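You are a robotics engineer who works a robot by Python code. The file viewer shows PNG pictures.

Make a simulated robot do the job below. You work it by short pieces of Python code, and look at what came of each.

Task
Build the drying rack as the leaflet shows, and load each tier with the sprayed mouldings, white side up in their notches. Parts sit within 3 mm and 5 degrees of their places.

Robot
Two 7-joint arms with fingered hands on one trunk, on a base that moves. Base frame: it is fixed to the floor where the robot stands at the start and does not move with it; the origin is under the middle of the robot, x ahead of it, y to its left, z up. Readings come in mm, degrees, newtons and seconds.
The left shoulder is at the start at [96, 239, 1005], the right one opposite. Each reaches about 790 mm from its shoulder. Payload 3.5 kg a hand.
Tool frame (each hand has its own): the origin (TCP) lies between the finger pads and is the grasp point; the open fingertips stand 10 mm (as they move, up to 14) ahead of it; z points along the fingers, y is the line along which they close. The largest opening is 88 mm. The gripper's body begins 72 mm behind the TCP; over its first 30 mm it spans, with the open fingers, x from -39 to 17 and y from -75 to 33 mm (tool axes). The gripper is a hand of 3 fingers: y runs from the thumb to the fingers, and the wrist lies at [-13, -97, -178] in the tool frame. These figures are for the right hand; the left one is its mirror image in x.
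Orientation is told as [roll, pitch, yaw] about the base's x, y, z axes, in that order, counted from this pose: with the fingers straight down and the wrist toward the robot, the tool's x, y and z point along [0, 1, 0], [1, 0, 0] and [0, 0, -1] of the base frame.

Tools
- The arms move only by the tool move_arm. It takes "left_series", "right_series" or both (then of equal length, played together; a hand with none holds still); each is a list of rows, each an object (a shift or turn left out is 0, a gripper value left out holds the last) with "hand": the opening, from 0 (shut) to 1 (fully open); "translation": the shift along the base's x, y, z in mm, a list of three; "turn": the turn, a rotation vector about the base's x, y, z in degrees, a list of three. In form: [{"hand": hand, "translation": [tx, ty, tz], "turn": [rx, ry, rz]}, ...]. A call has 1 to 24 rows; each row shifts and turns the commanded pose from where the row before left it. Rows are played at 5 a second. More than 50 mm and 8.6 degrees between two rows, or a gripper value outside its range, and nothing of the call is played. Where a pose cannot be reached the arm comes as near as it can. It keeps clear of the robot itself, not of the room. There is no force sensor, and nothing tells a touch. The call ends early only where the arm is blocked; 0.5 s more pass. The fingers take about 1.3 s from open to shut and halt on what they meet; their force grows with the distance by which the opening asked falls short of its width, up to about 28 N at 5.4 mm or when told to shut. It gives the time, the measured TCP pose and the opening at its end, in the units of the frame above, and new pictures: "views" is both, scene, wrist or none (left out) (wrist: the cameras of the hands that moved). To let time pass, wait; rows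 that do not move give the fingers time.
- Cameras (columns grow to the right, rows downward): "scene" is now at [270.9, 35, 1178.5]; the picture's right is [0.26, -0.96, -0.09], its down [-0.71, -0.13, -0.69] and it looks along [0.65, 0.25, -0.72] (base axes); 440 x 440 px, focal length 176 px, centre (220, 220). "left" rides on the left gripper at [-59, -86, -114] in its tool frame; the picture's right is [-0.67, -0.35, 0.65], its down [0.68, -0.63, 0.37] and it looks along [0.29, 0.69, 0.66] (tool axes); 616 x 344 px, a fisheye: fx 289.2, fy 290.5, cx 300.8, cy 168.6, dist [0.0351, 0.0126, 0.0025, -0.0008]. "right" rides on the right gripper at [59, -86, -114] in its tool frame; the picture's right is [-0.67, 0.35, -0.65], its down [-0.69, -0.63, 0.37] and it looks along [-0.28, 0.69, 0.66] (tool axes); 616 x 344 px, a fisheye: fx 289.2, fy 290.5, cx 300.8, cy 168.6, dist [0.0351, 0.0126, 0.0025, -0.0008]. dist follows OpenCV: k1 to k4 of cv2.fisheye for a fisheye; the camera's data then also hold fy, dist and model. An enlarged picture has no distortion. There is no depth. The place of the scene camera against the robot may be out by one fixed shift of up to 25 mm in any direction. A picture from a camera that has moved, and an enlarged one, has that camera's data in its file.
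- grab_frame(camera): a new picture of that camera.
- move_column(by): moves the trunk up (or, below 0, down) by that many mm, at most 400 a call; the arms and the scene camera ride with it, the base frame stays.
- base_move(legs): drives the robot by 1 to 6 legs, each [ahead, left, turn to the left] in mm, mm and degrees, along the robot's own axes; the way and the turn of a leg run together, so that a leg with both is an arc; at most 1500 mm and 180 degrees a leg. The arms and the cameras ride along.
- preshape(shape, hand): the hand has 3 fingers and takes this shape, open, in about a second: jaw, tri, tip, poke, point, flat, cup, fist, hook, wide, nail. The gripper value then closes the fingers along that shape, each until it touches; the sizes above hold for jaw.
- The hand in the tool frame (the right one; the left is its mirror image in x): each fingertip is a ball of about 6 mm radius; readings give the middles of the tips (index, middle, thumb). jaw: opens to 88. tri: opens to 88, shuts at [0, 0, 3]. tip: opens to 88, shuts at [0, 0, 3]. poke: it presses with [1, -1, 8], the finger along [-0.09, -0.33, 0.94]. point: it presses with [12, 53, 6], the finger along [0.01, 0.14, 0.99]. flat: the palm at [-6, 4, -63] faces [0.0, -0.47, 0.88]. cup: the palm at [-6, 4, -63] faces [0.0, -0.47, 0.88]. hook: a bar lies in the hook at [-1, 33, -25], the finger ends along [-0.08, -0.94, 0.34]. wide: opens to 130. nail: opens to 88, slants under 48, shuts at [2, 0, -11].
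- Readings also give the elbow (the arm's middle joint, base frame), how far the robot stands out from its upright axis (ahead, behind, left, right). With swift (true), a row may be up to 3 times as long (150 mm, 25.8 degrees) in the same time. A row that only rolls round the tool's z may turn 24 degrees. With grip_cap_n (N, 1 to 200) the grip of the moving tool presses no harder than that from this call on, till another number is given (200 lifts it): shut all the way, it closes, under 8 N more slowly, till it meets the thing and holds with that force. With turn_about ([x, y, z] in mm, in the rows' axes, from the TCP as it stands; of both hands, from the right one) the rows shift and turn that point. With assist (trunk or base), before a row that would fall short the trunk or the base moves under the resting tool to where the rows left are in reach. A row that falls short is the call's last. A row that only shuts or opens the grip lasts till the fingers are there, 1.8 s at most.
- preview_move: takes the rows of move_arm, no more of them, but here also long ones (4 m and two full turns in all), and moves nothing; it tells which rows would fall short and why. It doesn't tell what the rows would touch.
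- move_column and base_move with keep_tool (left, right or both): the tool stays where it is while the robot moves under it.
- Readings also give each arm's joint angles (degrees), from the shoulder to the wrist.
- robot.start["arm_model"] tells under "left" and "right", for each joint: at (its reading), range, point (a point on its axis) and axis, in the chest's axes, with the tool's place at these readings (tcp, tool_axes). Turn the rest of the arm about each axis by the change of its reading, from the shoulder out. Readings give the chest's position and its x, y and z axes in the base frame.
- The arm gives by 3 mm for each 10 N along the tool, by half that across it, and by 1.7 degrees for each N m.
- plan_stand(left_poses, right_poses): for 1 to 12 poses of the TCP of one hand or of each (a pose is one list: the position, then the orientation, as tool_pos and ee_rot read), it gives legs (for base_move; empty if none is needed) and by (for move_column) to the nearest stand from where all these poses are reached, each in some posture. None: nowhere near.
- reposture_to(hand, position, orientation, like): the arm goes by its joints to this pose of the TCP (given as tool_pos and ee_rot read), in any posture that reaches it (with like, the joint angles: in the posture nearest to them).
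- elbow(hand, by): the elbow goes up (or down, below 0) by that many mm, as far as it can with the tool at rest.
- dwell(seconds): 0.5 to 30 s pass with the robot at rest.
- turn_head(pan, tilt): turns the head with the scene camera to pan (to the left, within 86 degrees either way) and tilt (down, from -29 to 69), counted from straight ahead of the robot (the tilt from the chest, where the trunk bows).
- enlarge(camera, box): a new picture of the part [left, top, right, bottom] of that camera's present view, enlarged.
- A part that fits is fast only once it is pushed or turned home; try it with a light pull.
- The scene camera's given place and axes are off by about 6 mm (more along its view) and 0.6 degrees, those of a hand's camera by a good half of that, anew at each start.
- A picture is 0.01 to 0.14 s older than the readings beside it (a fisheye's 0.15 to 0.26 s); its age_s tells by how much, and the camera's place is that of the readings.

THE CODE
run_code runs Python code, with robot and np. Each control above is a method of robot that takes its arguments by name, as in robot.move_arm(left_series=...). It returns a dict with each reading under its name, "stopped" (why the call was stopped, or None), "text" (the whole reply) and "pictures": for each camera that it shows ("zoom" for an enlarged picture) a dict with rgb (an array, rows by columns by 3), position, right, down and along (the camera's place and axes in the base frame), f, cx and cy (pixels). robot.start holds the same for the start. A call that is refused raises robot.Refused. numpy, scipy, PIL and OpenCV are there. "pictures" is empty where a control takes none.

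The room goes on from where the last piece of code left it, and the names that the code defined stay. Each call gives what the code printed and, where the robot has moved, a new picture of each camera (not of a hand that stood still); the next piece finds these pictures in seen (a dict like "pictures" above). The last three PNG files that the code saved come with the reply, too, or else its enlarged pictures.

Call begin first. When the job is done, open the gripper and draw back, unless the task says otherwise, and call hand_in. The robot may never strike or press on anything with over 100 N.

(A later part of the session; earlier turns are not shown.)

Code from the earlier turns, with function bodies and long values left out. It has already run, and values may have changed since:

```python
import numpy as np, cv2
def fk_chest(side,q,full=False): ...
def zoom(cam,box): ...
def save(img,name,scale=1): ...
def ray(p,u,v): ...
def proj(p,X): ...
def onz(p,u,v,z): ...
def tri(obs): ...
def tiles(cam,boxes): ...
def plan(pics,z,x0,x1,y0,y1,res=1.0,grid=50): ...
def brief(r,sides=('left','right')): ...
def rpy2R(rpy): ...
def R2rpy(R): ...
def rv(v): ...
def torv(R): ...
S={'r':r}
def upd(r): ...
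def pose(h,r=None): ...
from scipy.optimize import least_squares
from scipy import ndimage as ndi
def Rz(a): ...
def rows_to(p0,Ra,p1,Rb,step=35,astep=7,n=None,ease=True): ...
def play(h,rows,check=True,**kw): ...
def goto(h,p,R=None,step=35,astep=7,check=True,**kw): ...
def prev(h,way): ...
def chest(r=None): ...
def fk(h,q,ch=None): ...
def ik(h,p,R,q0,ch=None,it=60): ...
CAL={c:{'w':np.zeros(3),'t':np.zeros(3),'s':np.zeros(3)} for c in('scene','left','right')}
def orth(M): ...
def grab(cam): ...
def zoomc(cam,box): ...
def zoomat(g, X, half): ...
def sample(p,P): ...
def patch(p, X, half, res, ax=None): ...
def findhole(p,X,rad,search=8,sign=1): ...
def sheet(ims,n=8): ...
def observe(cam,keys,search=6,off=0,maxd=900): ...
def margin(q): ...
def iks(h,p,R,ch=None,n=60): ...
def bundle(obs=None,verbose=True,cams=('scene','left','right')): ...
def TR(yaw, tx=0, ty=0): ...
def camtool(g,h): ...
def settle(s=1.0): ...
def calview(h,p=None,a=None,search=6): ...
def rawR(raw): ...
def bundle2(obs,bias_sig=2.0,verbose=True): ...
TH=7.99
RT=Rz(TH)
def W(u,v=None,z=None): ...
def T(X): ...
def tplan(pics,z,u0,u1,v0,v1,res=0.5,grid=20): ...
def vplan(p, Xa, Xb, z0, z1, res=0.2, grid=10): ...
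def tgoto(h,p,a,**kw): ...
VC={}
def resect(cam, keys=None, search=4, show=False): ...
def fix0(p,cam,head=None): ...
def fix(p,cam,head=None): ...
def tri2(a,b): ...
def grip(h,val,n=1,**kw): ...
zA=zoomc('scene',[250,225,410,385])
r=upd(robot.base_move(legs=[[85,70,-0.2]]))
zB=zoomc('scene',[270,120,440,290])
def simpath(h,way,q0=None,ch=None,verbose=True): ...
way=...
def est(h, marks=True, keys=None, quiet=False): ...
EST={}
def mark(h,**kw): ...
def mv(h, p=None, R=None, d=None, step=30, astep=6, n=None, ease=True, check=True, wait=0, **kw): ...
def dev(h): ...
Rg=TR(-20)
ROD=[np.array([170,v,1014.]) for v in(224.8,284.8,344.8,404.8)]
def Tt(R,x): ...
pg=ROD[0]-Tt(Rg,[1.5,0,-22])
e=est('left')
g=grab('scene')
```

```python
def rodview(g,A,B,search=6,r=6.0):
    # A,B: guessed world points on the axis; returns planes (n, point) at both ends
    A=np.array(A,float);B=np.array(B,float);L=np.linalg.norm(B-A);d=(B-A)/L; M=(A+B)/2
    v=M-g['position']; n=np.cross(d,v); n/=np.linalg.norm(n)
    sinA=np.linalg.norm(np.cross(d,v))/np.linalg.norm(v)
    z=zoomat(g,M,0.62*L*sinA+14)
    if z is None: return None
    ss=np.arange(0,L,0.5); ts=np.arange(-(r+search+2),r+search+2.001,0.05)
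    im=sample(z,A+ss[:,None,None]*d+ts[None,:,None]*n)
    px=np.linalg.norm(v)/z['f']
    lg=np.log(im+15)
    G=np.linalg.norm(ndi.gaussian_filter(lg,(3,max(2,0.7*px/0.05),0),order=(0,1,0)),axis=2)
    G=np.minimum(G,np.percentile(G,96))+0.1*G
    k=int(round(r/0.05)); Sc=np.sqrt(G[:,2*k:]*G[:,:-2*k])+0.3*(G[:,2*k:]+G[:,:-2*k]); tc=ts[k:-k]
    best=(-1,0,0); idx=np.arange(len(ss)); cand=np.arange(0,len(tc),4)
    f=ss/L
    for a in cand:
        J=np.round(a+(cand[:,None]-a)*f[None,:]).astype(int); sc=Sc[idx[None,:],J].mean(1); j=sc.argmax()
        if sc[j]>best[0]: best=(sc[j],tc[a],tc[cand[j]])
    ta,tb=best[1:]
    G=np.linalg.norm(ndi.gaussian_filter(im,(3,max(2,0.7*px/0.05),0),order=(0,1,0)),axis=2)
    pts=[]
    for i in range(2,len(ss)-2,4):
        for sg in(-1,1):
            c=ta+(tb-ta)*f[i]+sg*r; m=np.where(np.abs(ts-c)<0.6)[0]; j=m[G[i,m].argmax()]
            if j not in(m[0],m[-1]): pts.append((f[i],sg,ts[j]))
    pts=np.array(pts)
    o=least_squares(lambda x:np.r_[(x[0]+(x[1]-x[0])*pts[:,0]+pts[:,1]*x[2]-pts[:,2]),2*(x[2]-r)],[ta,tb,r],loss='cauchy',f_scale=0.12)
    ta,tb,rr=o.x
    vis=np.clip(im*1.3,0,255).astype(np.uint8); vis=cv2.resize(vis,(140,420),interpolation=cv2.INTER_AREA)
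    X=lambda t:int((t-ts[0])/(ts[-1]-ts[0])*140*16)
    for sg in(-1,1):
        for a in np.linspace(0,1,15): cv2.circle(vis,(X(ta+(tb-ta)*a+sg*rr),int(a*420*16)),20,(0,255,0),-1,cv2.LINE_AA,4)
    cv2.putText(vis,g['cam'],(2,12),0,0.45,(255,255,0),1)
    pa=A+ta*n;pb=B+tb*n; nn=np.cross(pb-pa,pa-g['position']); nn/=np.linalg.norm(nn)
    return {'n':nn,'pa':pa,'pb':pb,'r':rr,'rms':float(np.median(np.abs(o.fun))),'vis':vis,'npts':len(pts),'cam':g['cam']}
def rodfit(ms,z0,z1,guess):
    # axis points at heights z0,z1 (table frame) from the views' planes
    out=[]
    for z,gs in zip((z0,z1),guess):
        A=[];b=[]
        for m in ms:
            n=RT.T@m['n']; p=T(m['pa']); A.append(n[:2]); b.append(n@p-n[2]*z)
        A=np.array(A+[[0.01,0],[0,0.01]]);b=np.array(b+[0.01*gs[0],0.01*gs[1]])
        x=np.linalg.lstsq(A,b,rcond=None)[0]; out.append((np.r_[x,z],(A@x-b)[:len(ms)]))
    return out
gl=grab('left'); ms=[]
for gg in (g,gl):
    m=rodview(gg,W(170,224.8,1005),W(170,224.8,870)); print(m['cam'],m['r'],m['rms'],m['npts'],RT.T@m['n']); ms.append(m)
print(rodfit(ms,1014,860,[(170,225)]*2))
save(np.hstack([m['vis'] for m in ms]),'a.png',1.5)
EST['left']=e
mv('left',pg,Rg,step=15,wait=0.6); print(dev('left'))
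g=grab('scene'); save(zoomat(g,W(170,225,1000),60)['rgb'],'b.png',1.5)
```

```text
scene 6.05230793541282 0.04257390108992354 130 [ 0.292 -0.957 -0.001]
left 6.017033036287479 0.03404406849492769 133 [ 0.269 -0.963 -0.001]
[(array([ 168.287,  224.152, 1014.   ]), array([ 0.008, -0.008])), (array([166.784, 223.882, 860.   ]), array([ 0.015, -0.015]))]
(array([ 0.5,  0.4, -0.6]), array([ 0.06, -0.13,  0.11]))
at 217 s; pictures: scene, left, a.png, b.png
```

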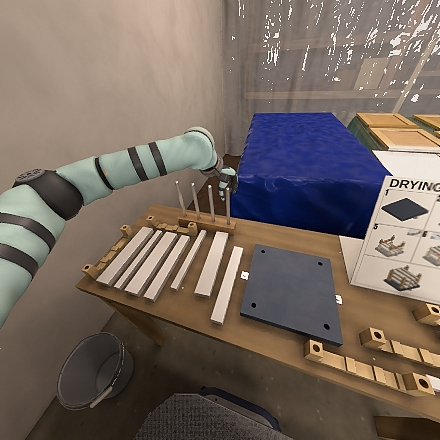

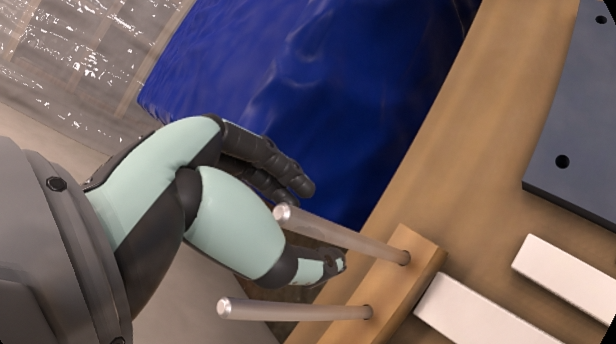

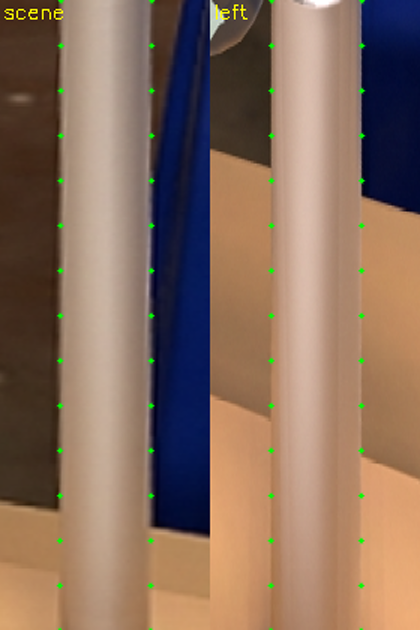

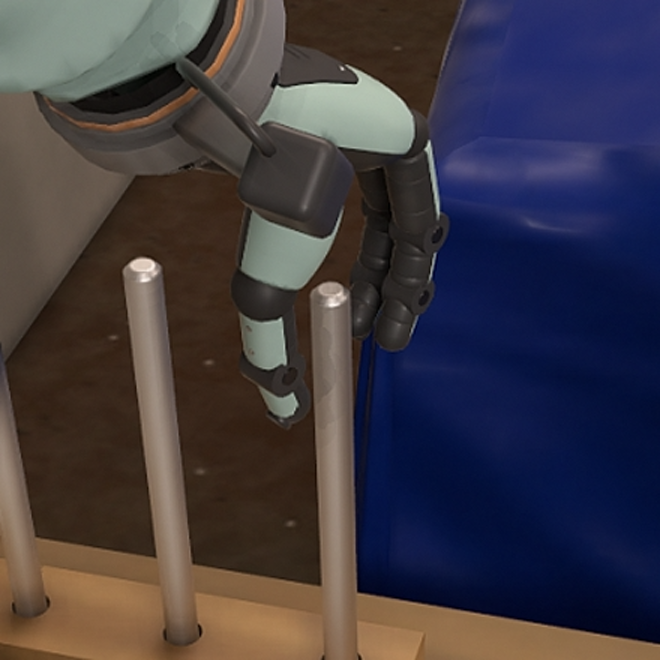

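```python
r=upd(robot.move_arm(left_series=[{'hand':0.3},{'hand':0.22},{'hand':0.17},{'hand':0.12},{'hand':0.0}],grip_cap_n=18)); r=settle(0.8)
brief(r,('left',)); print(r['left_fingertips'],dev('left'))
g=grab('scene'); a=zoomat(g,W(170,225,995),40)['rgb']
gl=grab('left'); b=zoomat(gl,W(170,225,990),40)['rgb']
save(np.hstack([cv2.resize(a,(616,616)),b]),'a.png')
```

```text
t=220.7 stopped=None base=[198.3, 159.9, 8.2] chest=[217.8, 164.4, 1141.3]
 left pos=[813.8, 397.8, 992.0] rot=[0.1, -0.1, -11.9] w=0.0 q=[86.3, 53.4, -65.6, 83.5, 90.6, -71.7, 52.3] elbow=[478.0, 589.7, 1155.3]
[[-4.8, 3.6, 4.0], [8.7, 5.2, 2.6], [-0.8, -3.3, 2.9]] (array([ 0.9, -1.4,  0.7]), array([ 0.06, -0.13,  0.11]))
at 221 s; pictures: scene, left, a.png
```

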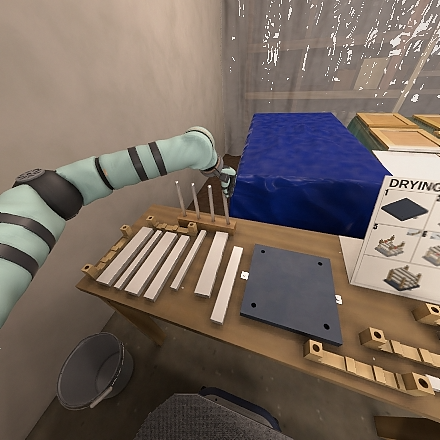

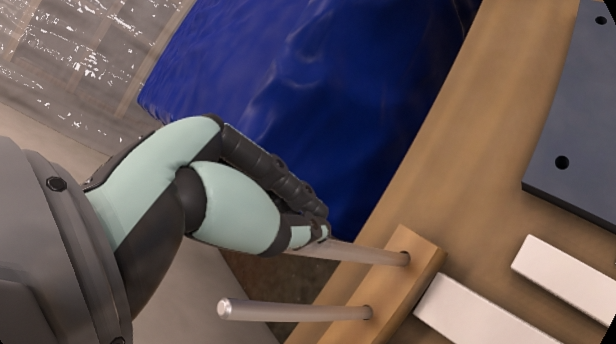

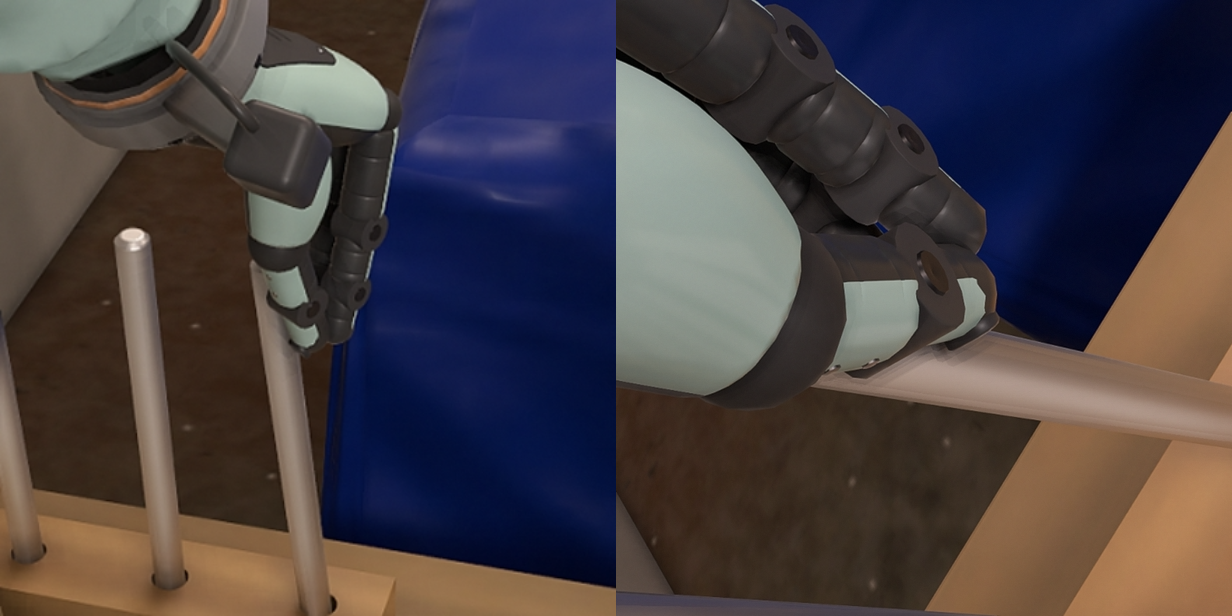

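```python
r=upd(robot.move_arm(left_series=[{'hand':0.1},{'hand':0.2},{'hand':0.3},{'hand':0.4},{'hand':0.5}])); r=settle(0.8)
g=grab('scene'); a=zoomat(g,W(170,235,940),110)['rgb']
gl=grab('left'); b=zoomat(gl,W(170,225,990),50)['rgb']
save(np.hstack([cv2.resize(a,(616,616)),b]),'a.png')
def SR(psi,h='left'):
    z=Rz(TH+psi)[:,0]; x=np.array([0,0,-1. if h=='left' else 1.]); return np.c_[x,np.cross(z,x),z]
_TR=TR
def TR(*a):
    if isinstance(a[0],str): return SR(a[1],'left' if a[0]=='sl' else 'right')
    return _TR(*a)
way=[([170,225,1100],(-20,)),([60,330,1100],('sl',-30)),([90,430,985],('sl',-25)),([170,405,985],('sl',-25)),([170,405,1050],('sl',-25)),([88,-85,1050],('sl',-50)),([88,-85,985],('sl',-50)),([170,345,985],('sl',-25)),([88,85,985],('sl',-45)),([-88,-85,985],('sl',-80)),([170,225,985],('sl',-35)),([-88,85,985],('sl',-80))]
simpath('left',way)
for i in range(1,len(way)+1): print(prev('left',[(W(p),TR(*a)) for p,a in way[:i]]).split('\n')[0])
```

```text
[ 170.  225. 1100.] (-20,) [ 97.  54. -63.  78. 104. -83.  50.] err 0.0 m 59 elbow [-131.  448. 1208.] wrist [  83.  270. 1278.]
[  60.  330. 1100.] ('sl', -30) [ 24.  52. -14. 137.  12. -80. 172.] err 0.0 m 0 elbow [-304.  537.  962.] wrist [-142.  335. 1087.]
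[ 90. 430. 985.] ('sl', -25) [  9.  46.  -7. 116. -14. -48. 172.] err 0.0 m 0 elbow [-374.  527.  926.] wrist [-112.  417.  972.]
[170. 405. 985.] ('sl', -25) [ 25.  41. -14. 101. -16. -46. 170.] err 0.0 m 1 elbow [-296.  496.  924.] wrist [-32. 392. 972.]
[ 170.  405. 1050.] ('sl', -25) [ 29.  47. -13. 107.  -1. -55. 166.] err 0.0 m 6 elbow [-278.  514.  952.] wrist [ -32.  392. 1037.]
[  88.  -85. 1050.] ('sl', -50) [ 53.  -3. -46.  91. -20. -74. 170.] err 0.0 m 2 elbow [-198.  237.  929.] wrist [-100.  -11. 1037.]
[ 88. -85. 985.] ('sl', -50) [ 44.  -6. -46.  85. -35. -62. 172.] err 0.0 m 0 elbow [-234.  233.  901.] wrist [-100.  -11.  972.]
[170. 345. 985.] ('sl', -25) [ 28.  34. -17. 103. -18. -54. 169.] err 0.0 m 3 elbow [-281.  461.  906.] wrist [-32. 332. 972.]
[ 88.  85. 985.] ('sl', -45) [ 31.  15. -38. 111. -24. -62. 164.] err 0.0 m 8 elbow [-268.  357.  872.] wrist [-106.  142.  972.]
[-88. -85. 985.] ('sl', -80) [ 33.  12. -60. 119. -17. -53. 156.] err 0.0 m 15 elbow [-266.  337.  871.] wrist [-214.   73.  972.]
[170. 225. 985.] ('sl', -35) [ 34.  27. -27. 102. -19. -54. 168.] err 0.0 m 4 elbow [-251.  418.  901.] wrist [-31. 248. 972.]
[-88.  85. 985.] ('sl', -80) [ 20.  44. -47. 138. -13. -36. 158.] err 0.0 m 5 elbow [-326.  502.  916.] wrist [-214.  243.  972.]
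every row is in reach
every row is in reach
every row is in reach
every row is in reach
every row is in reach
every row is in reach
every row is in reach
every row is in reach
every row is in reach
every row is in reach
every row is in reach
every row is in reach
at 225 s; pictures: scene, left, a.png
```

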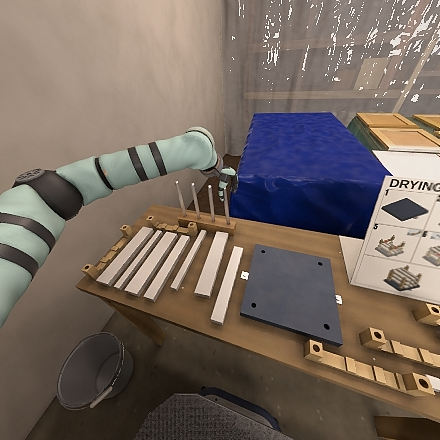

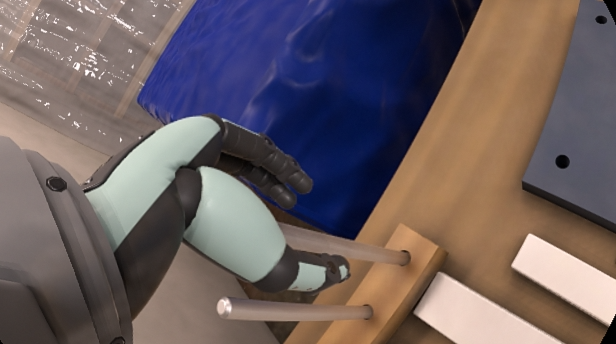

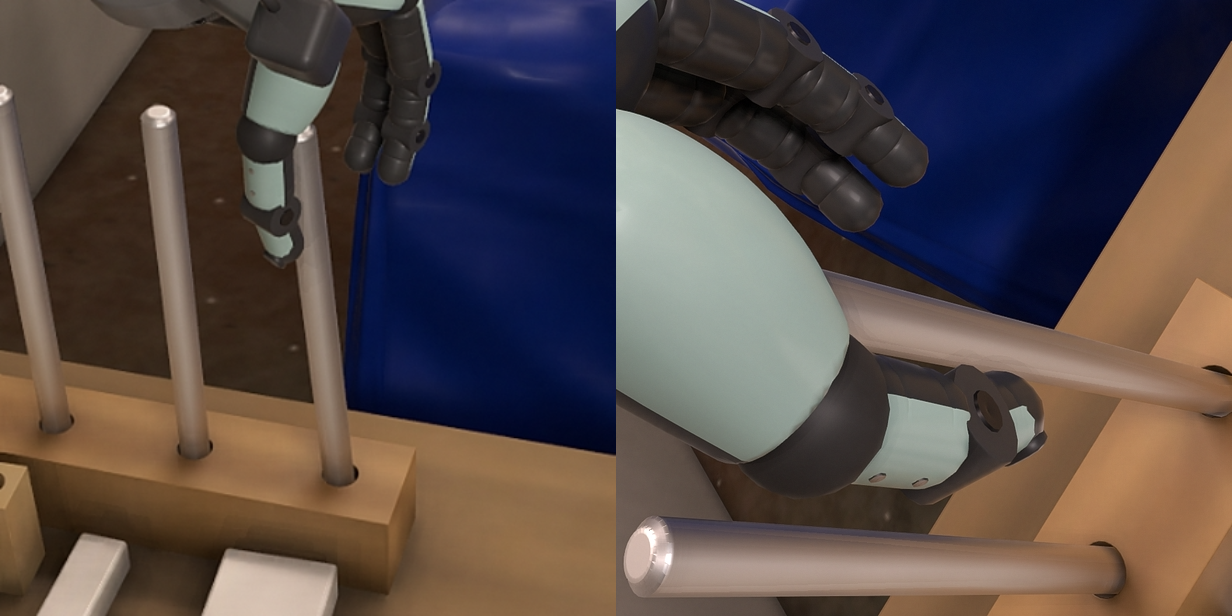

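```python
mv('left',[pg[0],pg[1],1090],step=20)
for p,a in (([170,405,985],('sl',-25)),([88,-85,985],('sl',-50)),([88,-85,985],('sl',-80)),([-88,-85,985],('sl',-80)),([170,345,985],('sl',-50))):
    qs=iks('left',W(p),TR(*a),n=120)
    print(p,a,len(qs))
    for sg in (1,-1):
        c=sorted([q for q in qs if q[5]*sg>0 and q[0]>-10 and abs(q[2])<120],key=lambda q:fk('left',q)[2][3][2])
        for q in c[::max(1,len(c)//5)]: print('   ',np.round(q),round(margin(q)),np.round(T(fk('left',q)[2][3])))
```

```text
[170, 405, 985] ('sl', -25) 104
    [ 25.  12.  13. 101. 164.  34. -84.] 0 [-296.  369.  862.]
    [  48.  -21.   59.  102. -164.   45. -165.] 0 [-236.  198.  914.]
    [  48.  -21.   59.  102. -164.   45. -165.] 0 [-236.  198.  915.]
    [  48.  -22.   59.  102. -164.   45. -166.] 0 [-235.  197.  916.]
    [ 27.  47. -20. 101. 138.  49. -27.] 26 [-291.  513.  944.]
    [ 58.  72. -74. 103. 132.  72.   8.] 32 [-232.  558. 1095.]
    [ 26.   6.  18. 101.   7. -33. 101.] 29 [-292.  343.  860.]
    [ 34. -10.  37. 102.  27. -37.  64.] 13 [-267.  260.  874.]
    [ 25.  41. -13. 101. -16. -46. 169.] 3 [-296.  494.  922.]
    [  29.   53.  -27.  101.  -16.  -53. -171.] 1 [-284.  531.  969.]
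    [ 90. -23. 117. 102.  50. -67.   2.] 0 [-158.  147. 1052.]
    [  88.   70. -114.  102.    1.  -82. -109.] 33 [-189.  529. 1171.]
[88, -85, 985] ('sl', -50) 81
    [ 36. -15. -36.  84. 109.  51. -47.] 8 [-275.  201.  889.]
    [ 46.  -4. -48.  85. 112.  65. -40.] 19 [-225.  239.  906.]
    [ 53.   1. -56.  85. 115.  74. -35.] 24 [-191.  258.  929.]
    [ 61.   6. -65.  85. 119.  82. -30.] 29 [-163.  269.  958.]
    [ 78.  11. -83.  86. 128.  95. -18.] 34 [-118.  269. 1034.]
    [ 89.  11. -95.  86. 136. 100.  -9.] 28 [-105.  254. 1083.]
    [ 33. -19. -32.  84. -48. -46. 154.] 4 [-291.  187.  888.]
    [ 30. -23. -28.  84. -52. -40. 149.] 0 [-308.  170.  890.]
    [ 30. -23. -28.  84. -52. -40. 149.] 0 [-308.  170.  890.]
    [ 44.  -6. -46.  85. -35. -62. 172.] 0 [-234.  233.  901.]
    [  58.    4.  -62.   85.  -18.  -79. -168.] 4 [-173.  266.  947.]
    [  88.   11.  -94.   86.   16.  -99. -128.] 34 [-105.  255. 1080.]
[88, -85, 985] ('sl', -80) 98
    [  36.  -12.  -20.   86. -164.   29. -119.] 0 [-267.  223.  885.]
    [  35.  -12.  -19.   86. -163.   30. -121.] 1 [-269.  220.  885.]
    [  34.  -15.  -16.   86. -161.   31. -128.] 3 [-277.  208.  886.]
    [  32.  -23.   -9.   86. -158.   36. -144.] 0 [-294.  177.  892.]
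    [ 64.  21. -66.  88. 139.  36.  -8.] 25 [-140.  342.  990.]
    [ 36. -11. -20.  86.  31. -29.  77.] 12 [-266.  224.  885.]
    [ 39.  -5. -27.  86.  21. -26.  94.] 18 [-247.  252.  888.]
    [ 49.  10. -44.  87.  -6. -26. 143.] 29 [-195.  309.  920.]
    [  64.   21.  -65.   88.  -22.  -36. -171.] 1 [-142.  341.  986.]
    [  71.   24.  -75.   88.  -24.  -41. -156.] 16 [-123.  343. 1021.]
    [  94.   24. -104.   88.  -18.  -59. -121.] 43 [ -93.  311. 1125.]
[-88, -85, 985] ('sl', -80) 70
    [ 12.  -4. -47. 118. 157.  39. -90.] 7 [-379.  268.  840.]
    [ 16.  -1. -49. 118. 152.  41. -81.] 12 [-359.  283.  841.]
    [ 45.  18. -69. 119. 129.  62. -39.] 25 [-213.  353.  908.]
    [ 61.  23. -82. 120. 124.  75. -25.] 24 [-155.  354.  970.]
    [ 69.  24. -89. 120. 123.  82. -19.] 24 [-130.  346. 1007.]
    [ 81.  23. -98. 120. 122.  91. -11.] 24 [-107.  325. 1059.]
    [ 14.  -2. -48. 118.  -5. -40. 115.] 21 [-368.  277.  840.]
    [  5. -12. -43. 118.   8. -38.  90.] 11 [-416.  233.  845.]
    [ 28.   9. -57. 119. -16. -49. 147.] 25 [-294.  325.  858.]
    [ 42.  17. -67. 119. -18. -60. 171.] 1 [-225.  351.  898.]
    [  57.   22.  -78.  120.  -15.  -72. -169.] 3 [-169.  356.  952.]
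    [ 105.   15. -117.  119.   13. -107. -105.] 25 [ -97.  249. 1167.]
[170, 345, 985] ('sl', -50) 119
    [  30.    5.   25.   96. -143.   47. -148.] 21 [-273.  336.  868.]
    [  25.   38.   -7.   96. -159.   19.  -80.] 5 [-293.  484.  916.]
    [  26.   40.   -9.   96. -164.   18.  -73.] 0 [-292.  491.  923.]
    [ 28.  50. -20.  96. 164.  17. -30.] 0 [-286.  524.  959.]
    [ 31.  56. -29.  96. 146.  20.  -6.] 18 [-279.  540.  985.]
    [  82.   73. -107.   97.  115.   56.   46.] 40 [-201.  540. 1158.]
    [ 28.  11.  18.  96.  60. -41.  62.] 34 [-281.  367.  868.]
    [ 39.  -8.  44.  97.  63. -62.  46.] 15 [-246.  266.  885.]
    [ 27.  45. -14.  96.  10. -16. 135.] 37 [-290.  508.  939.]
    [  32.   57.  -30.   96.  -27.  -20. -172.] 0 [-277.  543.  991.]
    [  37.   63.  -41.   97.  -36.  -26. -153.] 19 [-267.  555. 1022.]
    [  58.   73.  -73.   97.  -40.  -41. -123.] 47 [-235.  561. 1097.]
at 226 s; pictures: scene, left
```

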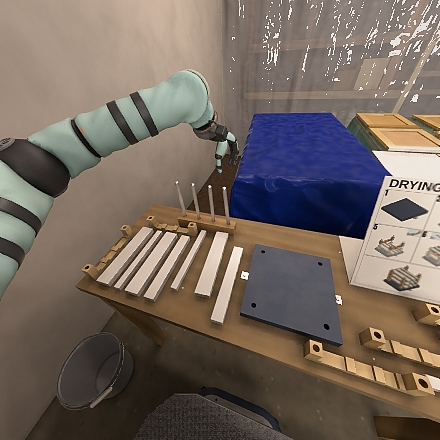

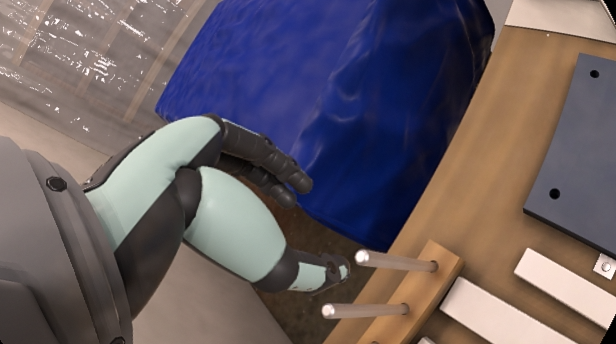

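```python
mv('left',[20,300,1190],(-30,))
def repost(h,p,a,like):
    R=TR(*a) if isinstance(a,tuple) else a
    q,e=ik(h,W(p),R,like); print('like',q.round(),round(e,2))
    r=upd(robot.reposture_to(hand=h,position=[float(x) for x in W(p)],orientation=[float(x) for x in R2rpy(R)],like=[float(x) for x in q])); brief(r,(h,))
    r=settle(0.6); EST[h]=(W(p),R); print(dev(h)); return r
repost('left',[70,330,1170],('sl',-35),[65,70,-70,110,125,70,5])
way=[([80,440,985],('sl',-25)),([170,405,985],('sl',-25)),([170,405,1050],('sl',-25)),([88,-85,1050],('sl',-55)),([88,-85,985],('sl',-55)),([170,345,985],('sl',-25)),([88,85,985],('sl',-45)),([-88,-85,985],('sl',-80)),([170,225,985],('sl',-35)),([-88,85,985],('sl',-80))]
simpath('left',way)
for i in range(1,len(way)+1): print(prev('left',[(W(p),TR(*a)) for p,a in way[:i]]).split('\n')[0])
```

```text
like [ 74.  93. -65. 137. 159.  75. -10.] 0.0
t=231.4 stopped=None base=[198.3, 159.9, 8.2] chest=[213.0, 164.2, 1146.6]
 left pos=[700.6, 492.4, 1169.5] rot=[-89.8, 0.0, 63.2] w=43.0 q=[72.0, 92.6, -63.4, 137.2, 158.8, 76.4, -11.2] elbow=[306.6, 696.5, 1202.9]
(array([-0.9,  0.1, -0.7]), array([0.11, 0.16, 0.21]))
[ 80. 440. 985.] ('sl', -25) [ 48.  85. -74. 118. 123.  78.  12.] err 0.0 m 26 elbow [-298.  594. 1128.] wrist [-122.  427.  972.]
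[170. 405. 985.] ('sl', -25) [ 57.  70. -73. 101. 132.  71.   8.] err 0.0 m 32 elbow [-235.  556. 1094.] wrist [-32. 392. 972.]
[ 170.  405. 1050.] ('sl', -25) [ 63.  76. -71. 107. 142.  70.   2.] err 0.0 m 22 elbow [-241.  566. 1131.] wrist [ -32.  392. 1037.]
[  88.  -85. 1050.] ('sl', -55) [ 81.  16. -77.  93. 136.  88. -22.] err 0.0 m 28 elbow [-112.  291. 1063.] wrist [ -93.    5. 1037.]
[ 88. -85. 985.] ('sl', -55) [ 75.  13. -81.  86. 129.  84. -15.] err 0.0 m 34 elbow [-125.  285. 1029.] wrist [-93.   5. 972.]
[170. 345. 985.] ('sl', -25) [ 63.  64. -77. 103. 131.  81.   0.] err 0.0 m 32 elbow [-205.  531. 1087.] wrist [-32. 332. 972.]
[ 88.  85. 985.] ('sl', -45) [ 68.  38. -81. 110. 123.  95. -18.] err 0.0 m 33 elbow [-144.  420. 1036.] wrist [-106.  142.  972.]
[-88. -85. 985.] ('sl', -80) [ 70.  24. -90. 118. 122.  81. -17.] err 0.0 m 25 elbow [-133.  345. 1016.] wrist [-214.   73.  972.]
[170. 225. 985.] ('sl', -35) [ 68.  52. -80. 102. 131.  82.  -3.] err 0.0 m 33 elbow [-165.  481. 1073.] wrist [-31. 248. 972.]
[-88.  85. 985.] ('sl', -80) [ 61.  59. -91. 137. 113.  65.  -1.] err 0.0 m 6 elbow [-200.  517. 1060.] wrist [-214.  243.  972.]
every row is in reach
every row is in reach
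every row is in reach
every row is in reach
every row is in reach
every row is in reach
every row is in reach
every row is in reach
every row is in reach
every row is in reach
at 232 s; pictures: scene, left
```

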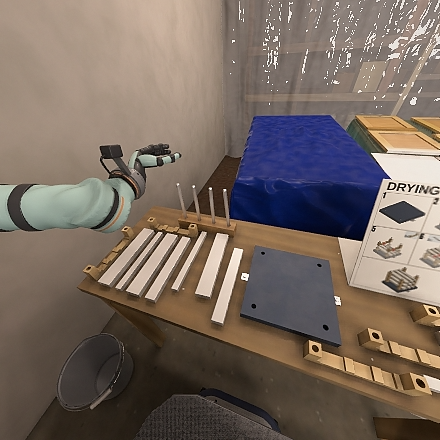

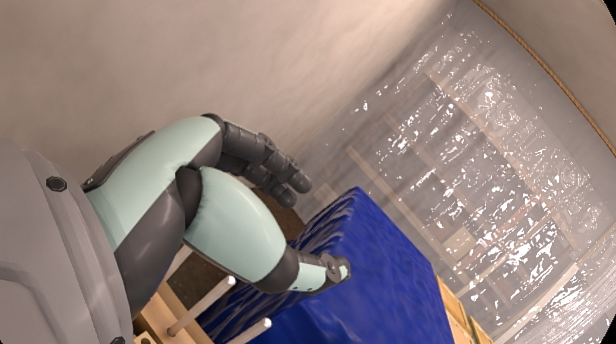

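```python
h='left'; mark(h,keys=['F1','F2','BL','FL'])
Rg=TR('sl',-25); zg=RT.T@Rg[:,2]
pg=np.array([170,404.8,980.])-2*zg
mv(h,pg-70*zg+[0,0,80],Rg); mv(h,pg-50*zg,wait=1); print(dev(h)); brief(S['r'],(h,))
e=est(h,keys=['F1','F2','BL','FL']); print(RT.T@(e[0]-EST[h][0]))
upd(robot.turn_head(pan=28,tilt=35)); settle(0.6)
g=grab('scene'); a=zoomat(g,W(150,405,980),90)['rgb']
save(a,'a.png',2)
```

```text
resect: no marks
est left cam [  68.87  332.03 1169.01] read [  69.05  330.09 1169.34] drot [ 0.07 -0.05 -0.03]
(array([-0.1, -0.9,  1.6]), array([ 0.09, -0.04, -0.29]))
t=236.7 stopped=None base=[198.3, 159.9, 8.2] chest=[214.9, 164.7, 1148.9]
 left pos=[738.3, 593.1, 980.9] rot=[-90.0, -0.1, 72.7] w=43.0 q=[51.4, 78.2, -72.4, 110.6, 126.7, 74.7, 10.1] elbow=[327.8, 692.3, 1108.6]
resect: no marks
est left cam [123.16 426.2  980.92] read [122.79 425.85 981.64] drot [-0.04 -0.15 -0.07]
[ 0.099 -0.753  1.278]
at 238 s; pictures: scene, left, a.png
```

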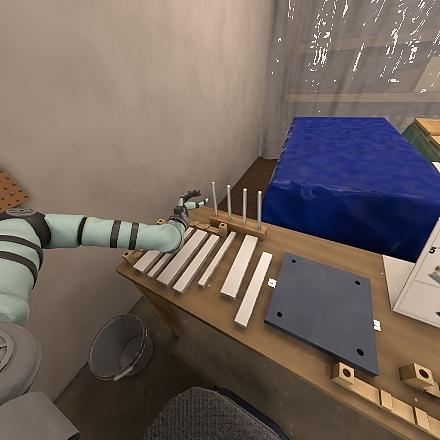

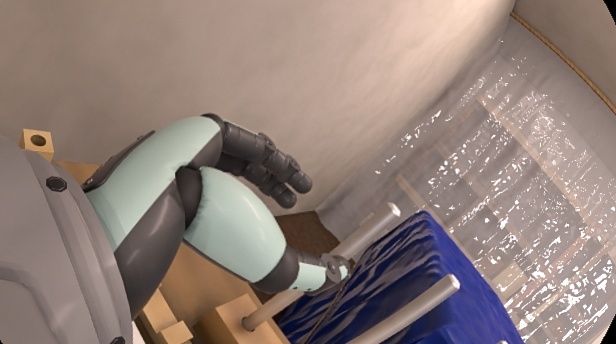

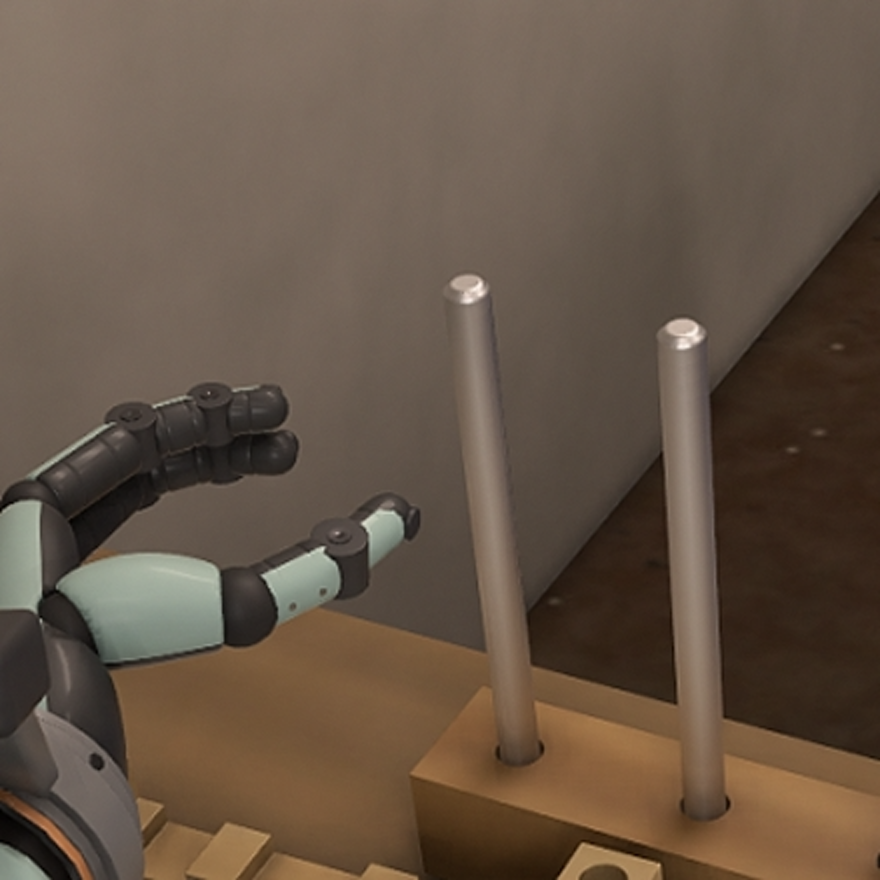

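```python
def fuse(h,e,w=0.6):
    p,R=EST[h]; EST[h]=(p+w*(e[0]-p), rv(w*torv(e[1]@R.T))@R)
fuse(h,e)
mv(h,pg,Rg,step=15,wait=0.6); print(dev(h))
r=upd(robot.move_arm(left_series=[{'hand':0.35},{'hand':0.25},{'hand':0.18},{'hand':0.0}],grip_cap_n=10)); r=settle(0.8)
brief(r,('left',)); print(r['left_fingertips'],dev('left'))
def look(X,half,cams=('scene','left'),name='a.png',size=616):
    ims=[]
    for c in cams:
        z=zoomat(grab(c),W(X),half)
        if z is not None: ims.append(cv2.resize(z['rgb'],(size,size),interpolation=cv2.INTER_CUBIC))
    save(np.hstack(ims),name)
look([170,405,980],45)
```

```text
(array([ 1.5, -1.2,  1.3]), array([ 0.09, -0.04, -0.29]))
t=244.1 stopped=None base=[198.3, 159.9, 8.2] chest=[215.2, 164.6, 1148.9]
 left pos=[787.7, 578.4, 980.6] rot=[-90.0, -0.1, 72.7] w=6.6 q=[55.4, 70.2, -71.5, 101.3, 130.4, 71.0, 7.9] elbow=[363.7, 676.8, 1089.9]
[[-5.2, 8.3, 4.0], [9.5, 10.1, 2.9], [-0.4, -11.3, 1.2]] (array([ 1.5, -1.2,  1.3]), array([ 0.09, -0.04, -0.29]))
at 244 s; pictures: scene, left, a.png
```

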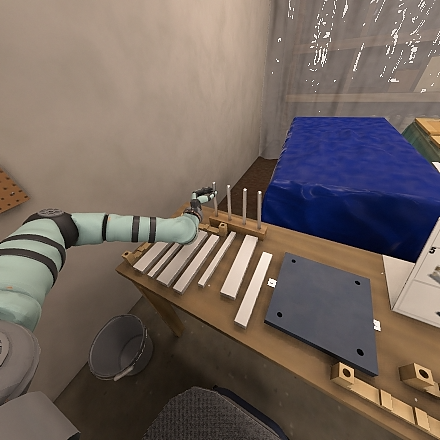

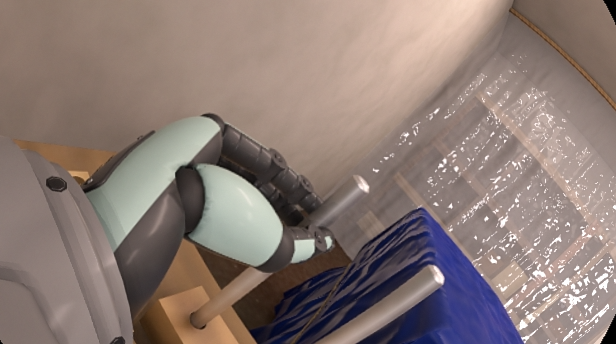

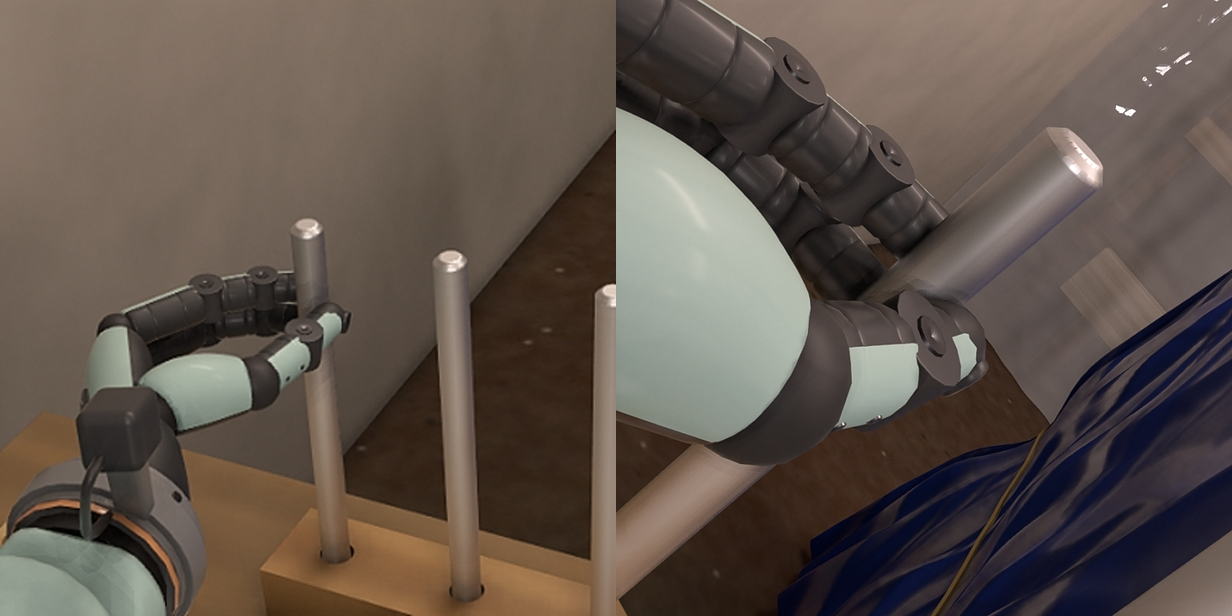

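```python
def rodmeas(A,B,cams=('scene','left'),search=6,show='b.png',seg=None):
    ms=[]
    for c in cams:
        a,b=(seg or {}).get(c,(A,B))
        m=rodview(grab(c),W(a),W(b),search)
        if m is None: print(c,'not in view'); continue
        print(c,'r %.2f rms %.3f n %d'%(m['r'],m['rms'],m['npts']),(RT.T@m['n']).round(2)); ms.append(m)
    if show: save(np.hstack([m['vis'] for m in ms]),show)
    return ms
ms=rodmeas([170,405,965],[170,405,868],seg={'left':([170,405,935],[170,405,865])})
f=rodfit(ms,980,860,[(170,405)]*2); print(f)
p,R=EST[h]; print(R.T@(W(f[0][0])-p))
mv(h,d=[0,0,12],step=4,ease=False); print(S['r']['left_gripper_width'],dev(h))
mv(h,d=[0,0,63],step=9,wait=0.8); print(S['r']['left_gripper_width'],S['r']['left_fingertips'],dev(h))
look([170,405,980],120,name='a.png')
```

```text
scene r 5.78 rms 0.124 n 87 [ 0.53 -0.84 -0.01]
left r 5.94 rms 0.016 n 66 [ 0.18 -0.98 -0.02]
[(array([172.079, 404.397, 980.   ]), array([-0.001,  0.   ])), (array([173.491, 406.876, 860.   ]), array([-0.001,  0.001]))]
[0.    0.514 4.055]
6.5 (array([ 1.7, -1. ,  0.8]), array([ 0.09, -0.04, -0.29]))
6.5 [[-5.1, 7.5, 4.6], [9.0, 9.3, 3.8], [0.6, -10.8, 3.0]] (array([ 1. , -3. ,  1.1]), array([ 0.09, -0.04, -0.29]))
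at 248 s; pictures: scene, left, b.png, a.png
```

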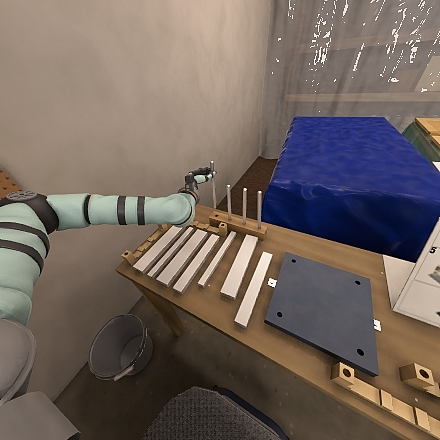

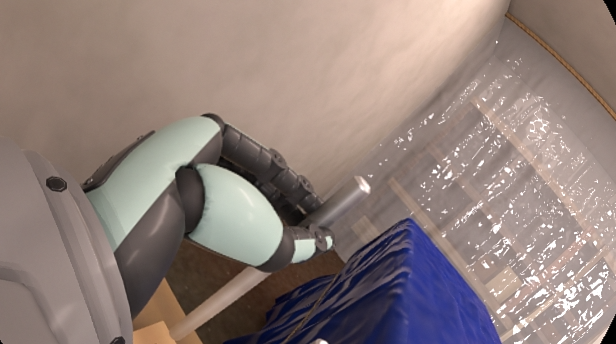

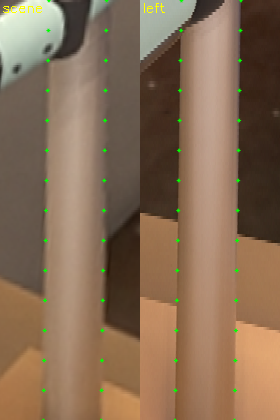

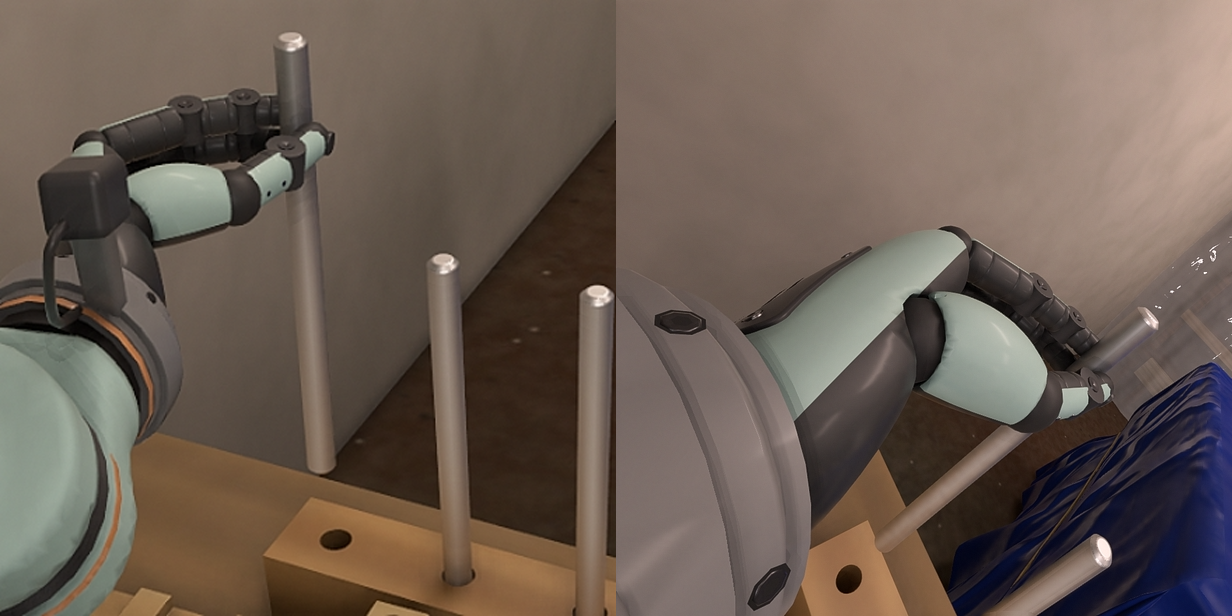

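```python
mv(h,[85,425,1070],step=20)
mv(h,[80,150,1070],('sl',-40),step=25)
Ri=TR('sl',-55); zi=RT.T@Ri[:,2]
mv(h,np.array([87.9,-84.9,1030])-3*zi,Ri,step=25,wait=0.5); brief(S['r'],(h,)); print(dev(h))
mark('right')
mv('right',[10,-370,1020],(20,),wait=0.5); brief(S['r'],('right',))
upd(robot.turn_head(pan=-15,tilt=40)); settle(0.8)
resect('scene'); resect('right'); e=est('left')
look([88,-85,930],120,('scene','right'))
```

```text
t=256.8 stopped=None base=[198.3, 159.9, 8.2] chest=[214.1, 161.8, 1147.5]
 left pos=[773.7, 84.5, 1031.3] rot=[-90.1, -0.1, 42.9] w=6.1 q=[77.5, 15.9, -77.0, 92.8, 132.4, 87.7, -21.9] elbow=[518.4, 429.3, 1048.2]
(array([ 1. , -0.3,  2. ]), array([-0.02, -0.14, -0.09]))
resect right [ 1.11 -0.46  0.37 -0.04  0.03 -0.01] {'BL': 0.05, 'BR': 0.09, 'FL': 0.08, 'FR': 0.08, 'A1': 0.02, 'A2': 0.05, 'B1': 0.1}
est right cam [-144.5  -231.62 1118.99] read [-145.31 -232.51 1119.69] drot [-0.05 -0.07  0.01]
t=260.1 stopped=None base=[198.3, 159.9, 8.2] chest=[215.3, 163.2, 1148.0]
 right pos=[736.3, -210.3, 1020.7] rot=[0.0, 0.1, 27.9] w=87.8 q=[19.2, 79.3, 10.1, 101.4, 111.8, -89.3, 22.3] elbow=[398.5, -346.4, 1096.4]
resect scene [-0.04 -0.03  0.07 -0.01  0.01  0.01] {'BR': 0.07, 'FL': 0.01, 'FR': 0.03, 'A1': 0.02, 'A2': 0.05, 'B1': 0.06, 'B2': 0.11, 'C1': 0.13, 'C2': 0.07, 'D1': 0.07, 'D2': 0.08, 'F2': 0.05}
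resect right [0.3  0.4  0.97 0.03 0.02 0.07] {'BR': 0.04, 'B1': 0.02, 'B2': 0.03, 'D1': 0.05}
resect: no marks
est left cam [  86.11  -82.41 1031.82] read [  87.13  -82.83 1032.04] drot [-0.11  0.01  0.02]
at 262 s; pictures: scene, right, left, a.png
```

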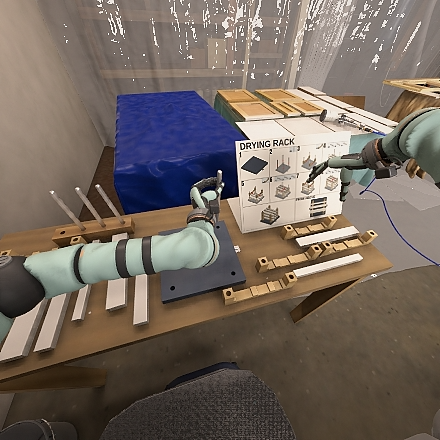

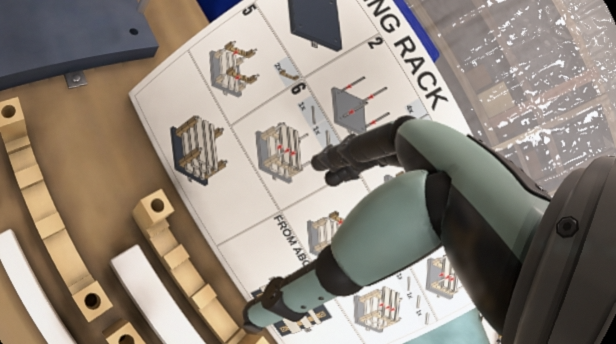

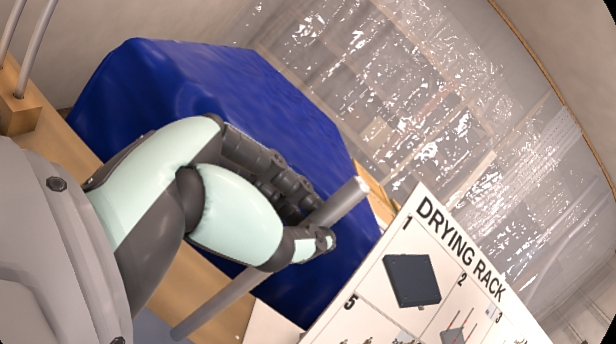

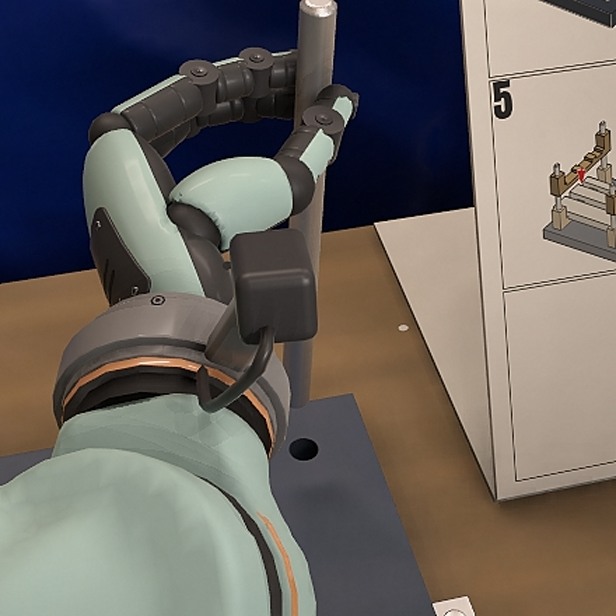

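```python
def simcam(h,p,a):
    R=TR(*a) if isinstance(a,tuple) else a; Rc=R@CAL[h]['TR']
    g=dict(robot.start['pictures'][h]); g['position']=W(p)+R@CAL[h]['Tp']; g['right'],g['down'],g['along']=Rc.T; return g
for p,a in (([-10,-370,1000],(50,-15)),([0,-380,990],(45,-20)),([0,-380,990],(40,-25)),([-20,-360,990],(55,-25))):
    g=simcam('right',p,a); c=T(g['position'])
    print(p,a,c.round(),np.degrees(np.arctan2(-85-c[1],88-c[0])).round(),proj(g,W(np.array([[88,-85,844],[88,-85,1000],[88,85,844],[88,85,1000],[-88,-85,844],[-88,85,844]]))).round().tolist())
    print(prev('right',[(W(p),TR(*a))]).split('\n')[0])
simpath('left',[([88,-82,1030],('sl',-85))]); print(prev('left',[(W([88,-82,1030]),TR('sl',-85))]))
```

```text
[-10, -370, 1000] (50, -15) [-128. -414. 1083.] 57.0 [[211.0, 99.0], [281.0, 26.0], [202.0, 39.0], [256.0, -22.0], [101.0, 54.0], [119.0, -4.0]]
every row is in reach
[0, -380, 990] (45, -20) [-126. -418. 1063.] 57.0 [[181.0, 92.0], [252.0, 13.0], [169.0, 33.0], [223.0, -32.0], [67.0, 47.0], [83.0, -10.0]]
every row is in reach
[0, -380, 990] (40, -25) [-134. -411. 1053.] 56.0 [[154.0, 96.0], [225.0, 13.0], [137.0, 36.0], [193.0, -32.0], [34.0, 53.0], [48.0, -8.0]]
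every row is in reach
[-20, -360, 990] (55, -25) [-141. -425. 1053.] 56.0 [[208.0, 137.0], [280.0, 66.0], [197.0, 80.0], [252.0, 22.0], [104.0, 83.0], [120.0, 32.0]]
every row is in reach
[  88.  -82. 1030.] ('sl', -85) [ 75.  28. -74.  90. 142.  34.   4.] err 0.0 m 22 elbow [-116.  356. 1057.] wrist [ -24.   87. 1017.]
every row is in reach
left fingertips at the last pose, as now bent (base frame): [[783.0, 82.0, 1034.0], [784.0, 83.0, 1020.0], [764.0, 78.0, 1029.0]]
at 262 s; pictures: scene
```

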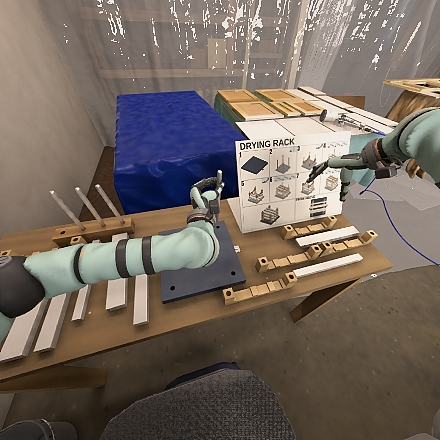

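```python
mv('right',[-20,-360,990],(58,-28))
EST[h]=e
Ri=TR('sl',-88); zi=RT.T@Ri[:,2]
mv(h,np.array([87.9,-84.9,1030])-3*zi,Ri,wait=1.0); brief(S['r'])
resect('scene'); resect('right')
ms=rodmeas([88,-85,1000],[88,-85,885],('scene','right'),search=10)
f=rodfit(ms,1030,875,[(88,-85)]*2); print(f)
look([88,-85,930],120,('scene','right'))
```

```text
t=267.5 stopped=None base=[198.3, 159.9, 8.2] chest=[215.2, 163.5, 1148.0]
 left pos=[775.3, 86.1, 1026.0] rot=[-89.7, 0.5, 10.1] w=6.1 q=[74.7, 28.1, -72.9, 89.3, 143.0, 28.6, 4.8] elbow=[508.0, 496.8, 1055.3]
 right pos=[705.9, -204.1, 991.4] rot=[-0.2, -28.1, 66.0] w=87.8 q=[13.5, 58.6, 26.0, 87.8, 144.4, -102.0, -27.6] elbow=[381.4, -315.2, 996.5]
resect scene [-0.16 -0.04 -0.05  0.   -0.   -0.  ] {'BR': 0.1, 'FL': 0.09, 'FR': 0.07, 'A1': 0.04, 'A2': 0.02, 'B1': 0.13, 'B2': 0.04, 'C1': 0.04, 'C2': 0.03, 'D1': 0.03, 'D2': 0.02}
resect right [-0.74  0.11  0.5  -0.11  0.09  0.02] {'BR': 0.04, 'FR': 0.06, 'A1': 0.07, 'A2': 0.05, 'B1': 0.03, 'B2': 0.06, 'D1': 0.06}
scene r 6.04 rms 0.036 n 110 [-0.29 -0.96 -0.02]
right r 5.92 rms 0.021 n 111 [ 0.84 -0.55 -0.01]
[(array([  88.195,  -84.783, 1030.   ]), array([ 0., -0.])), (array([ 88.996, -81.06 , 875.   ]), array([0., 0.]))]
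at 267 s; pictures: scene, right, left, b.png, a.png
```

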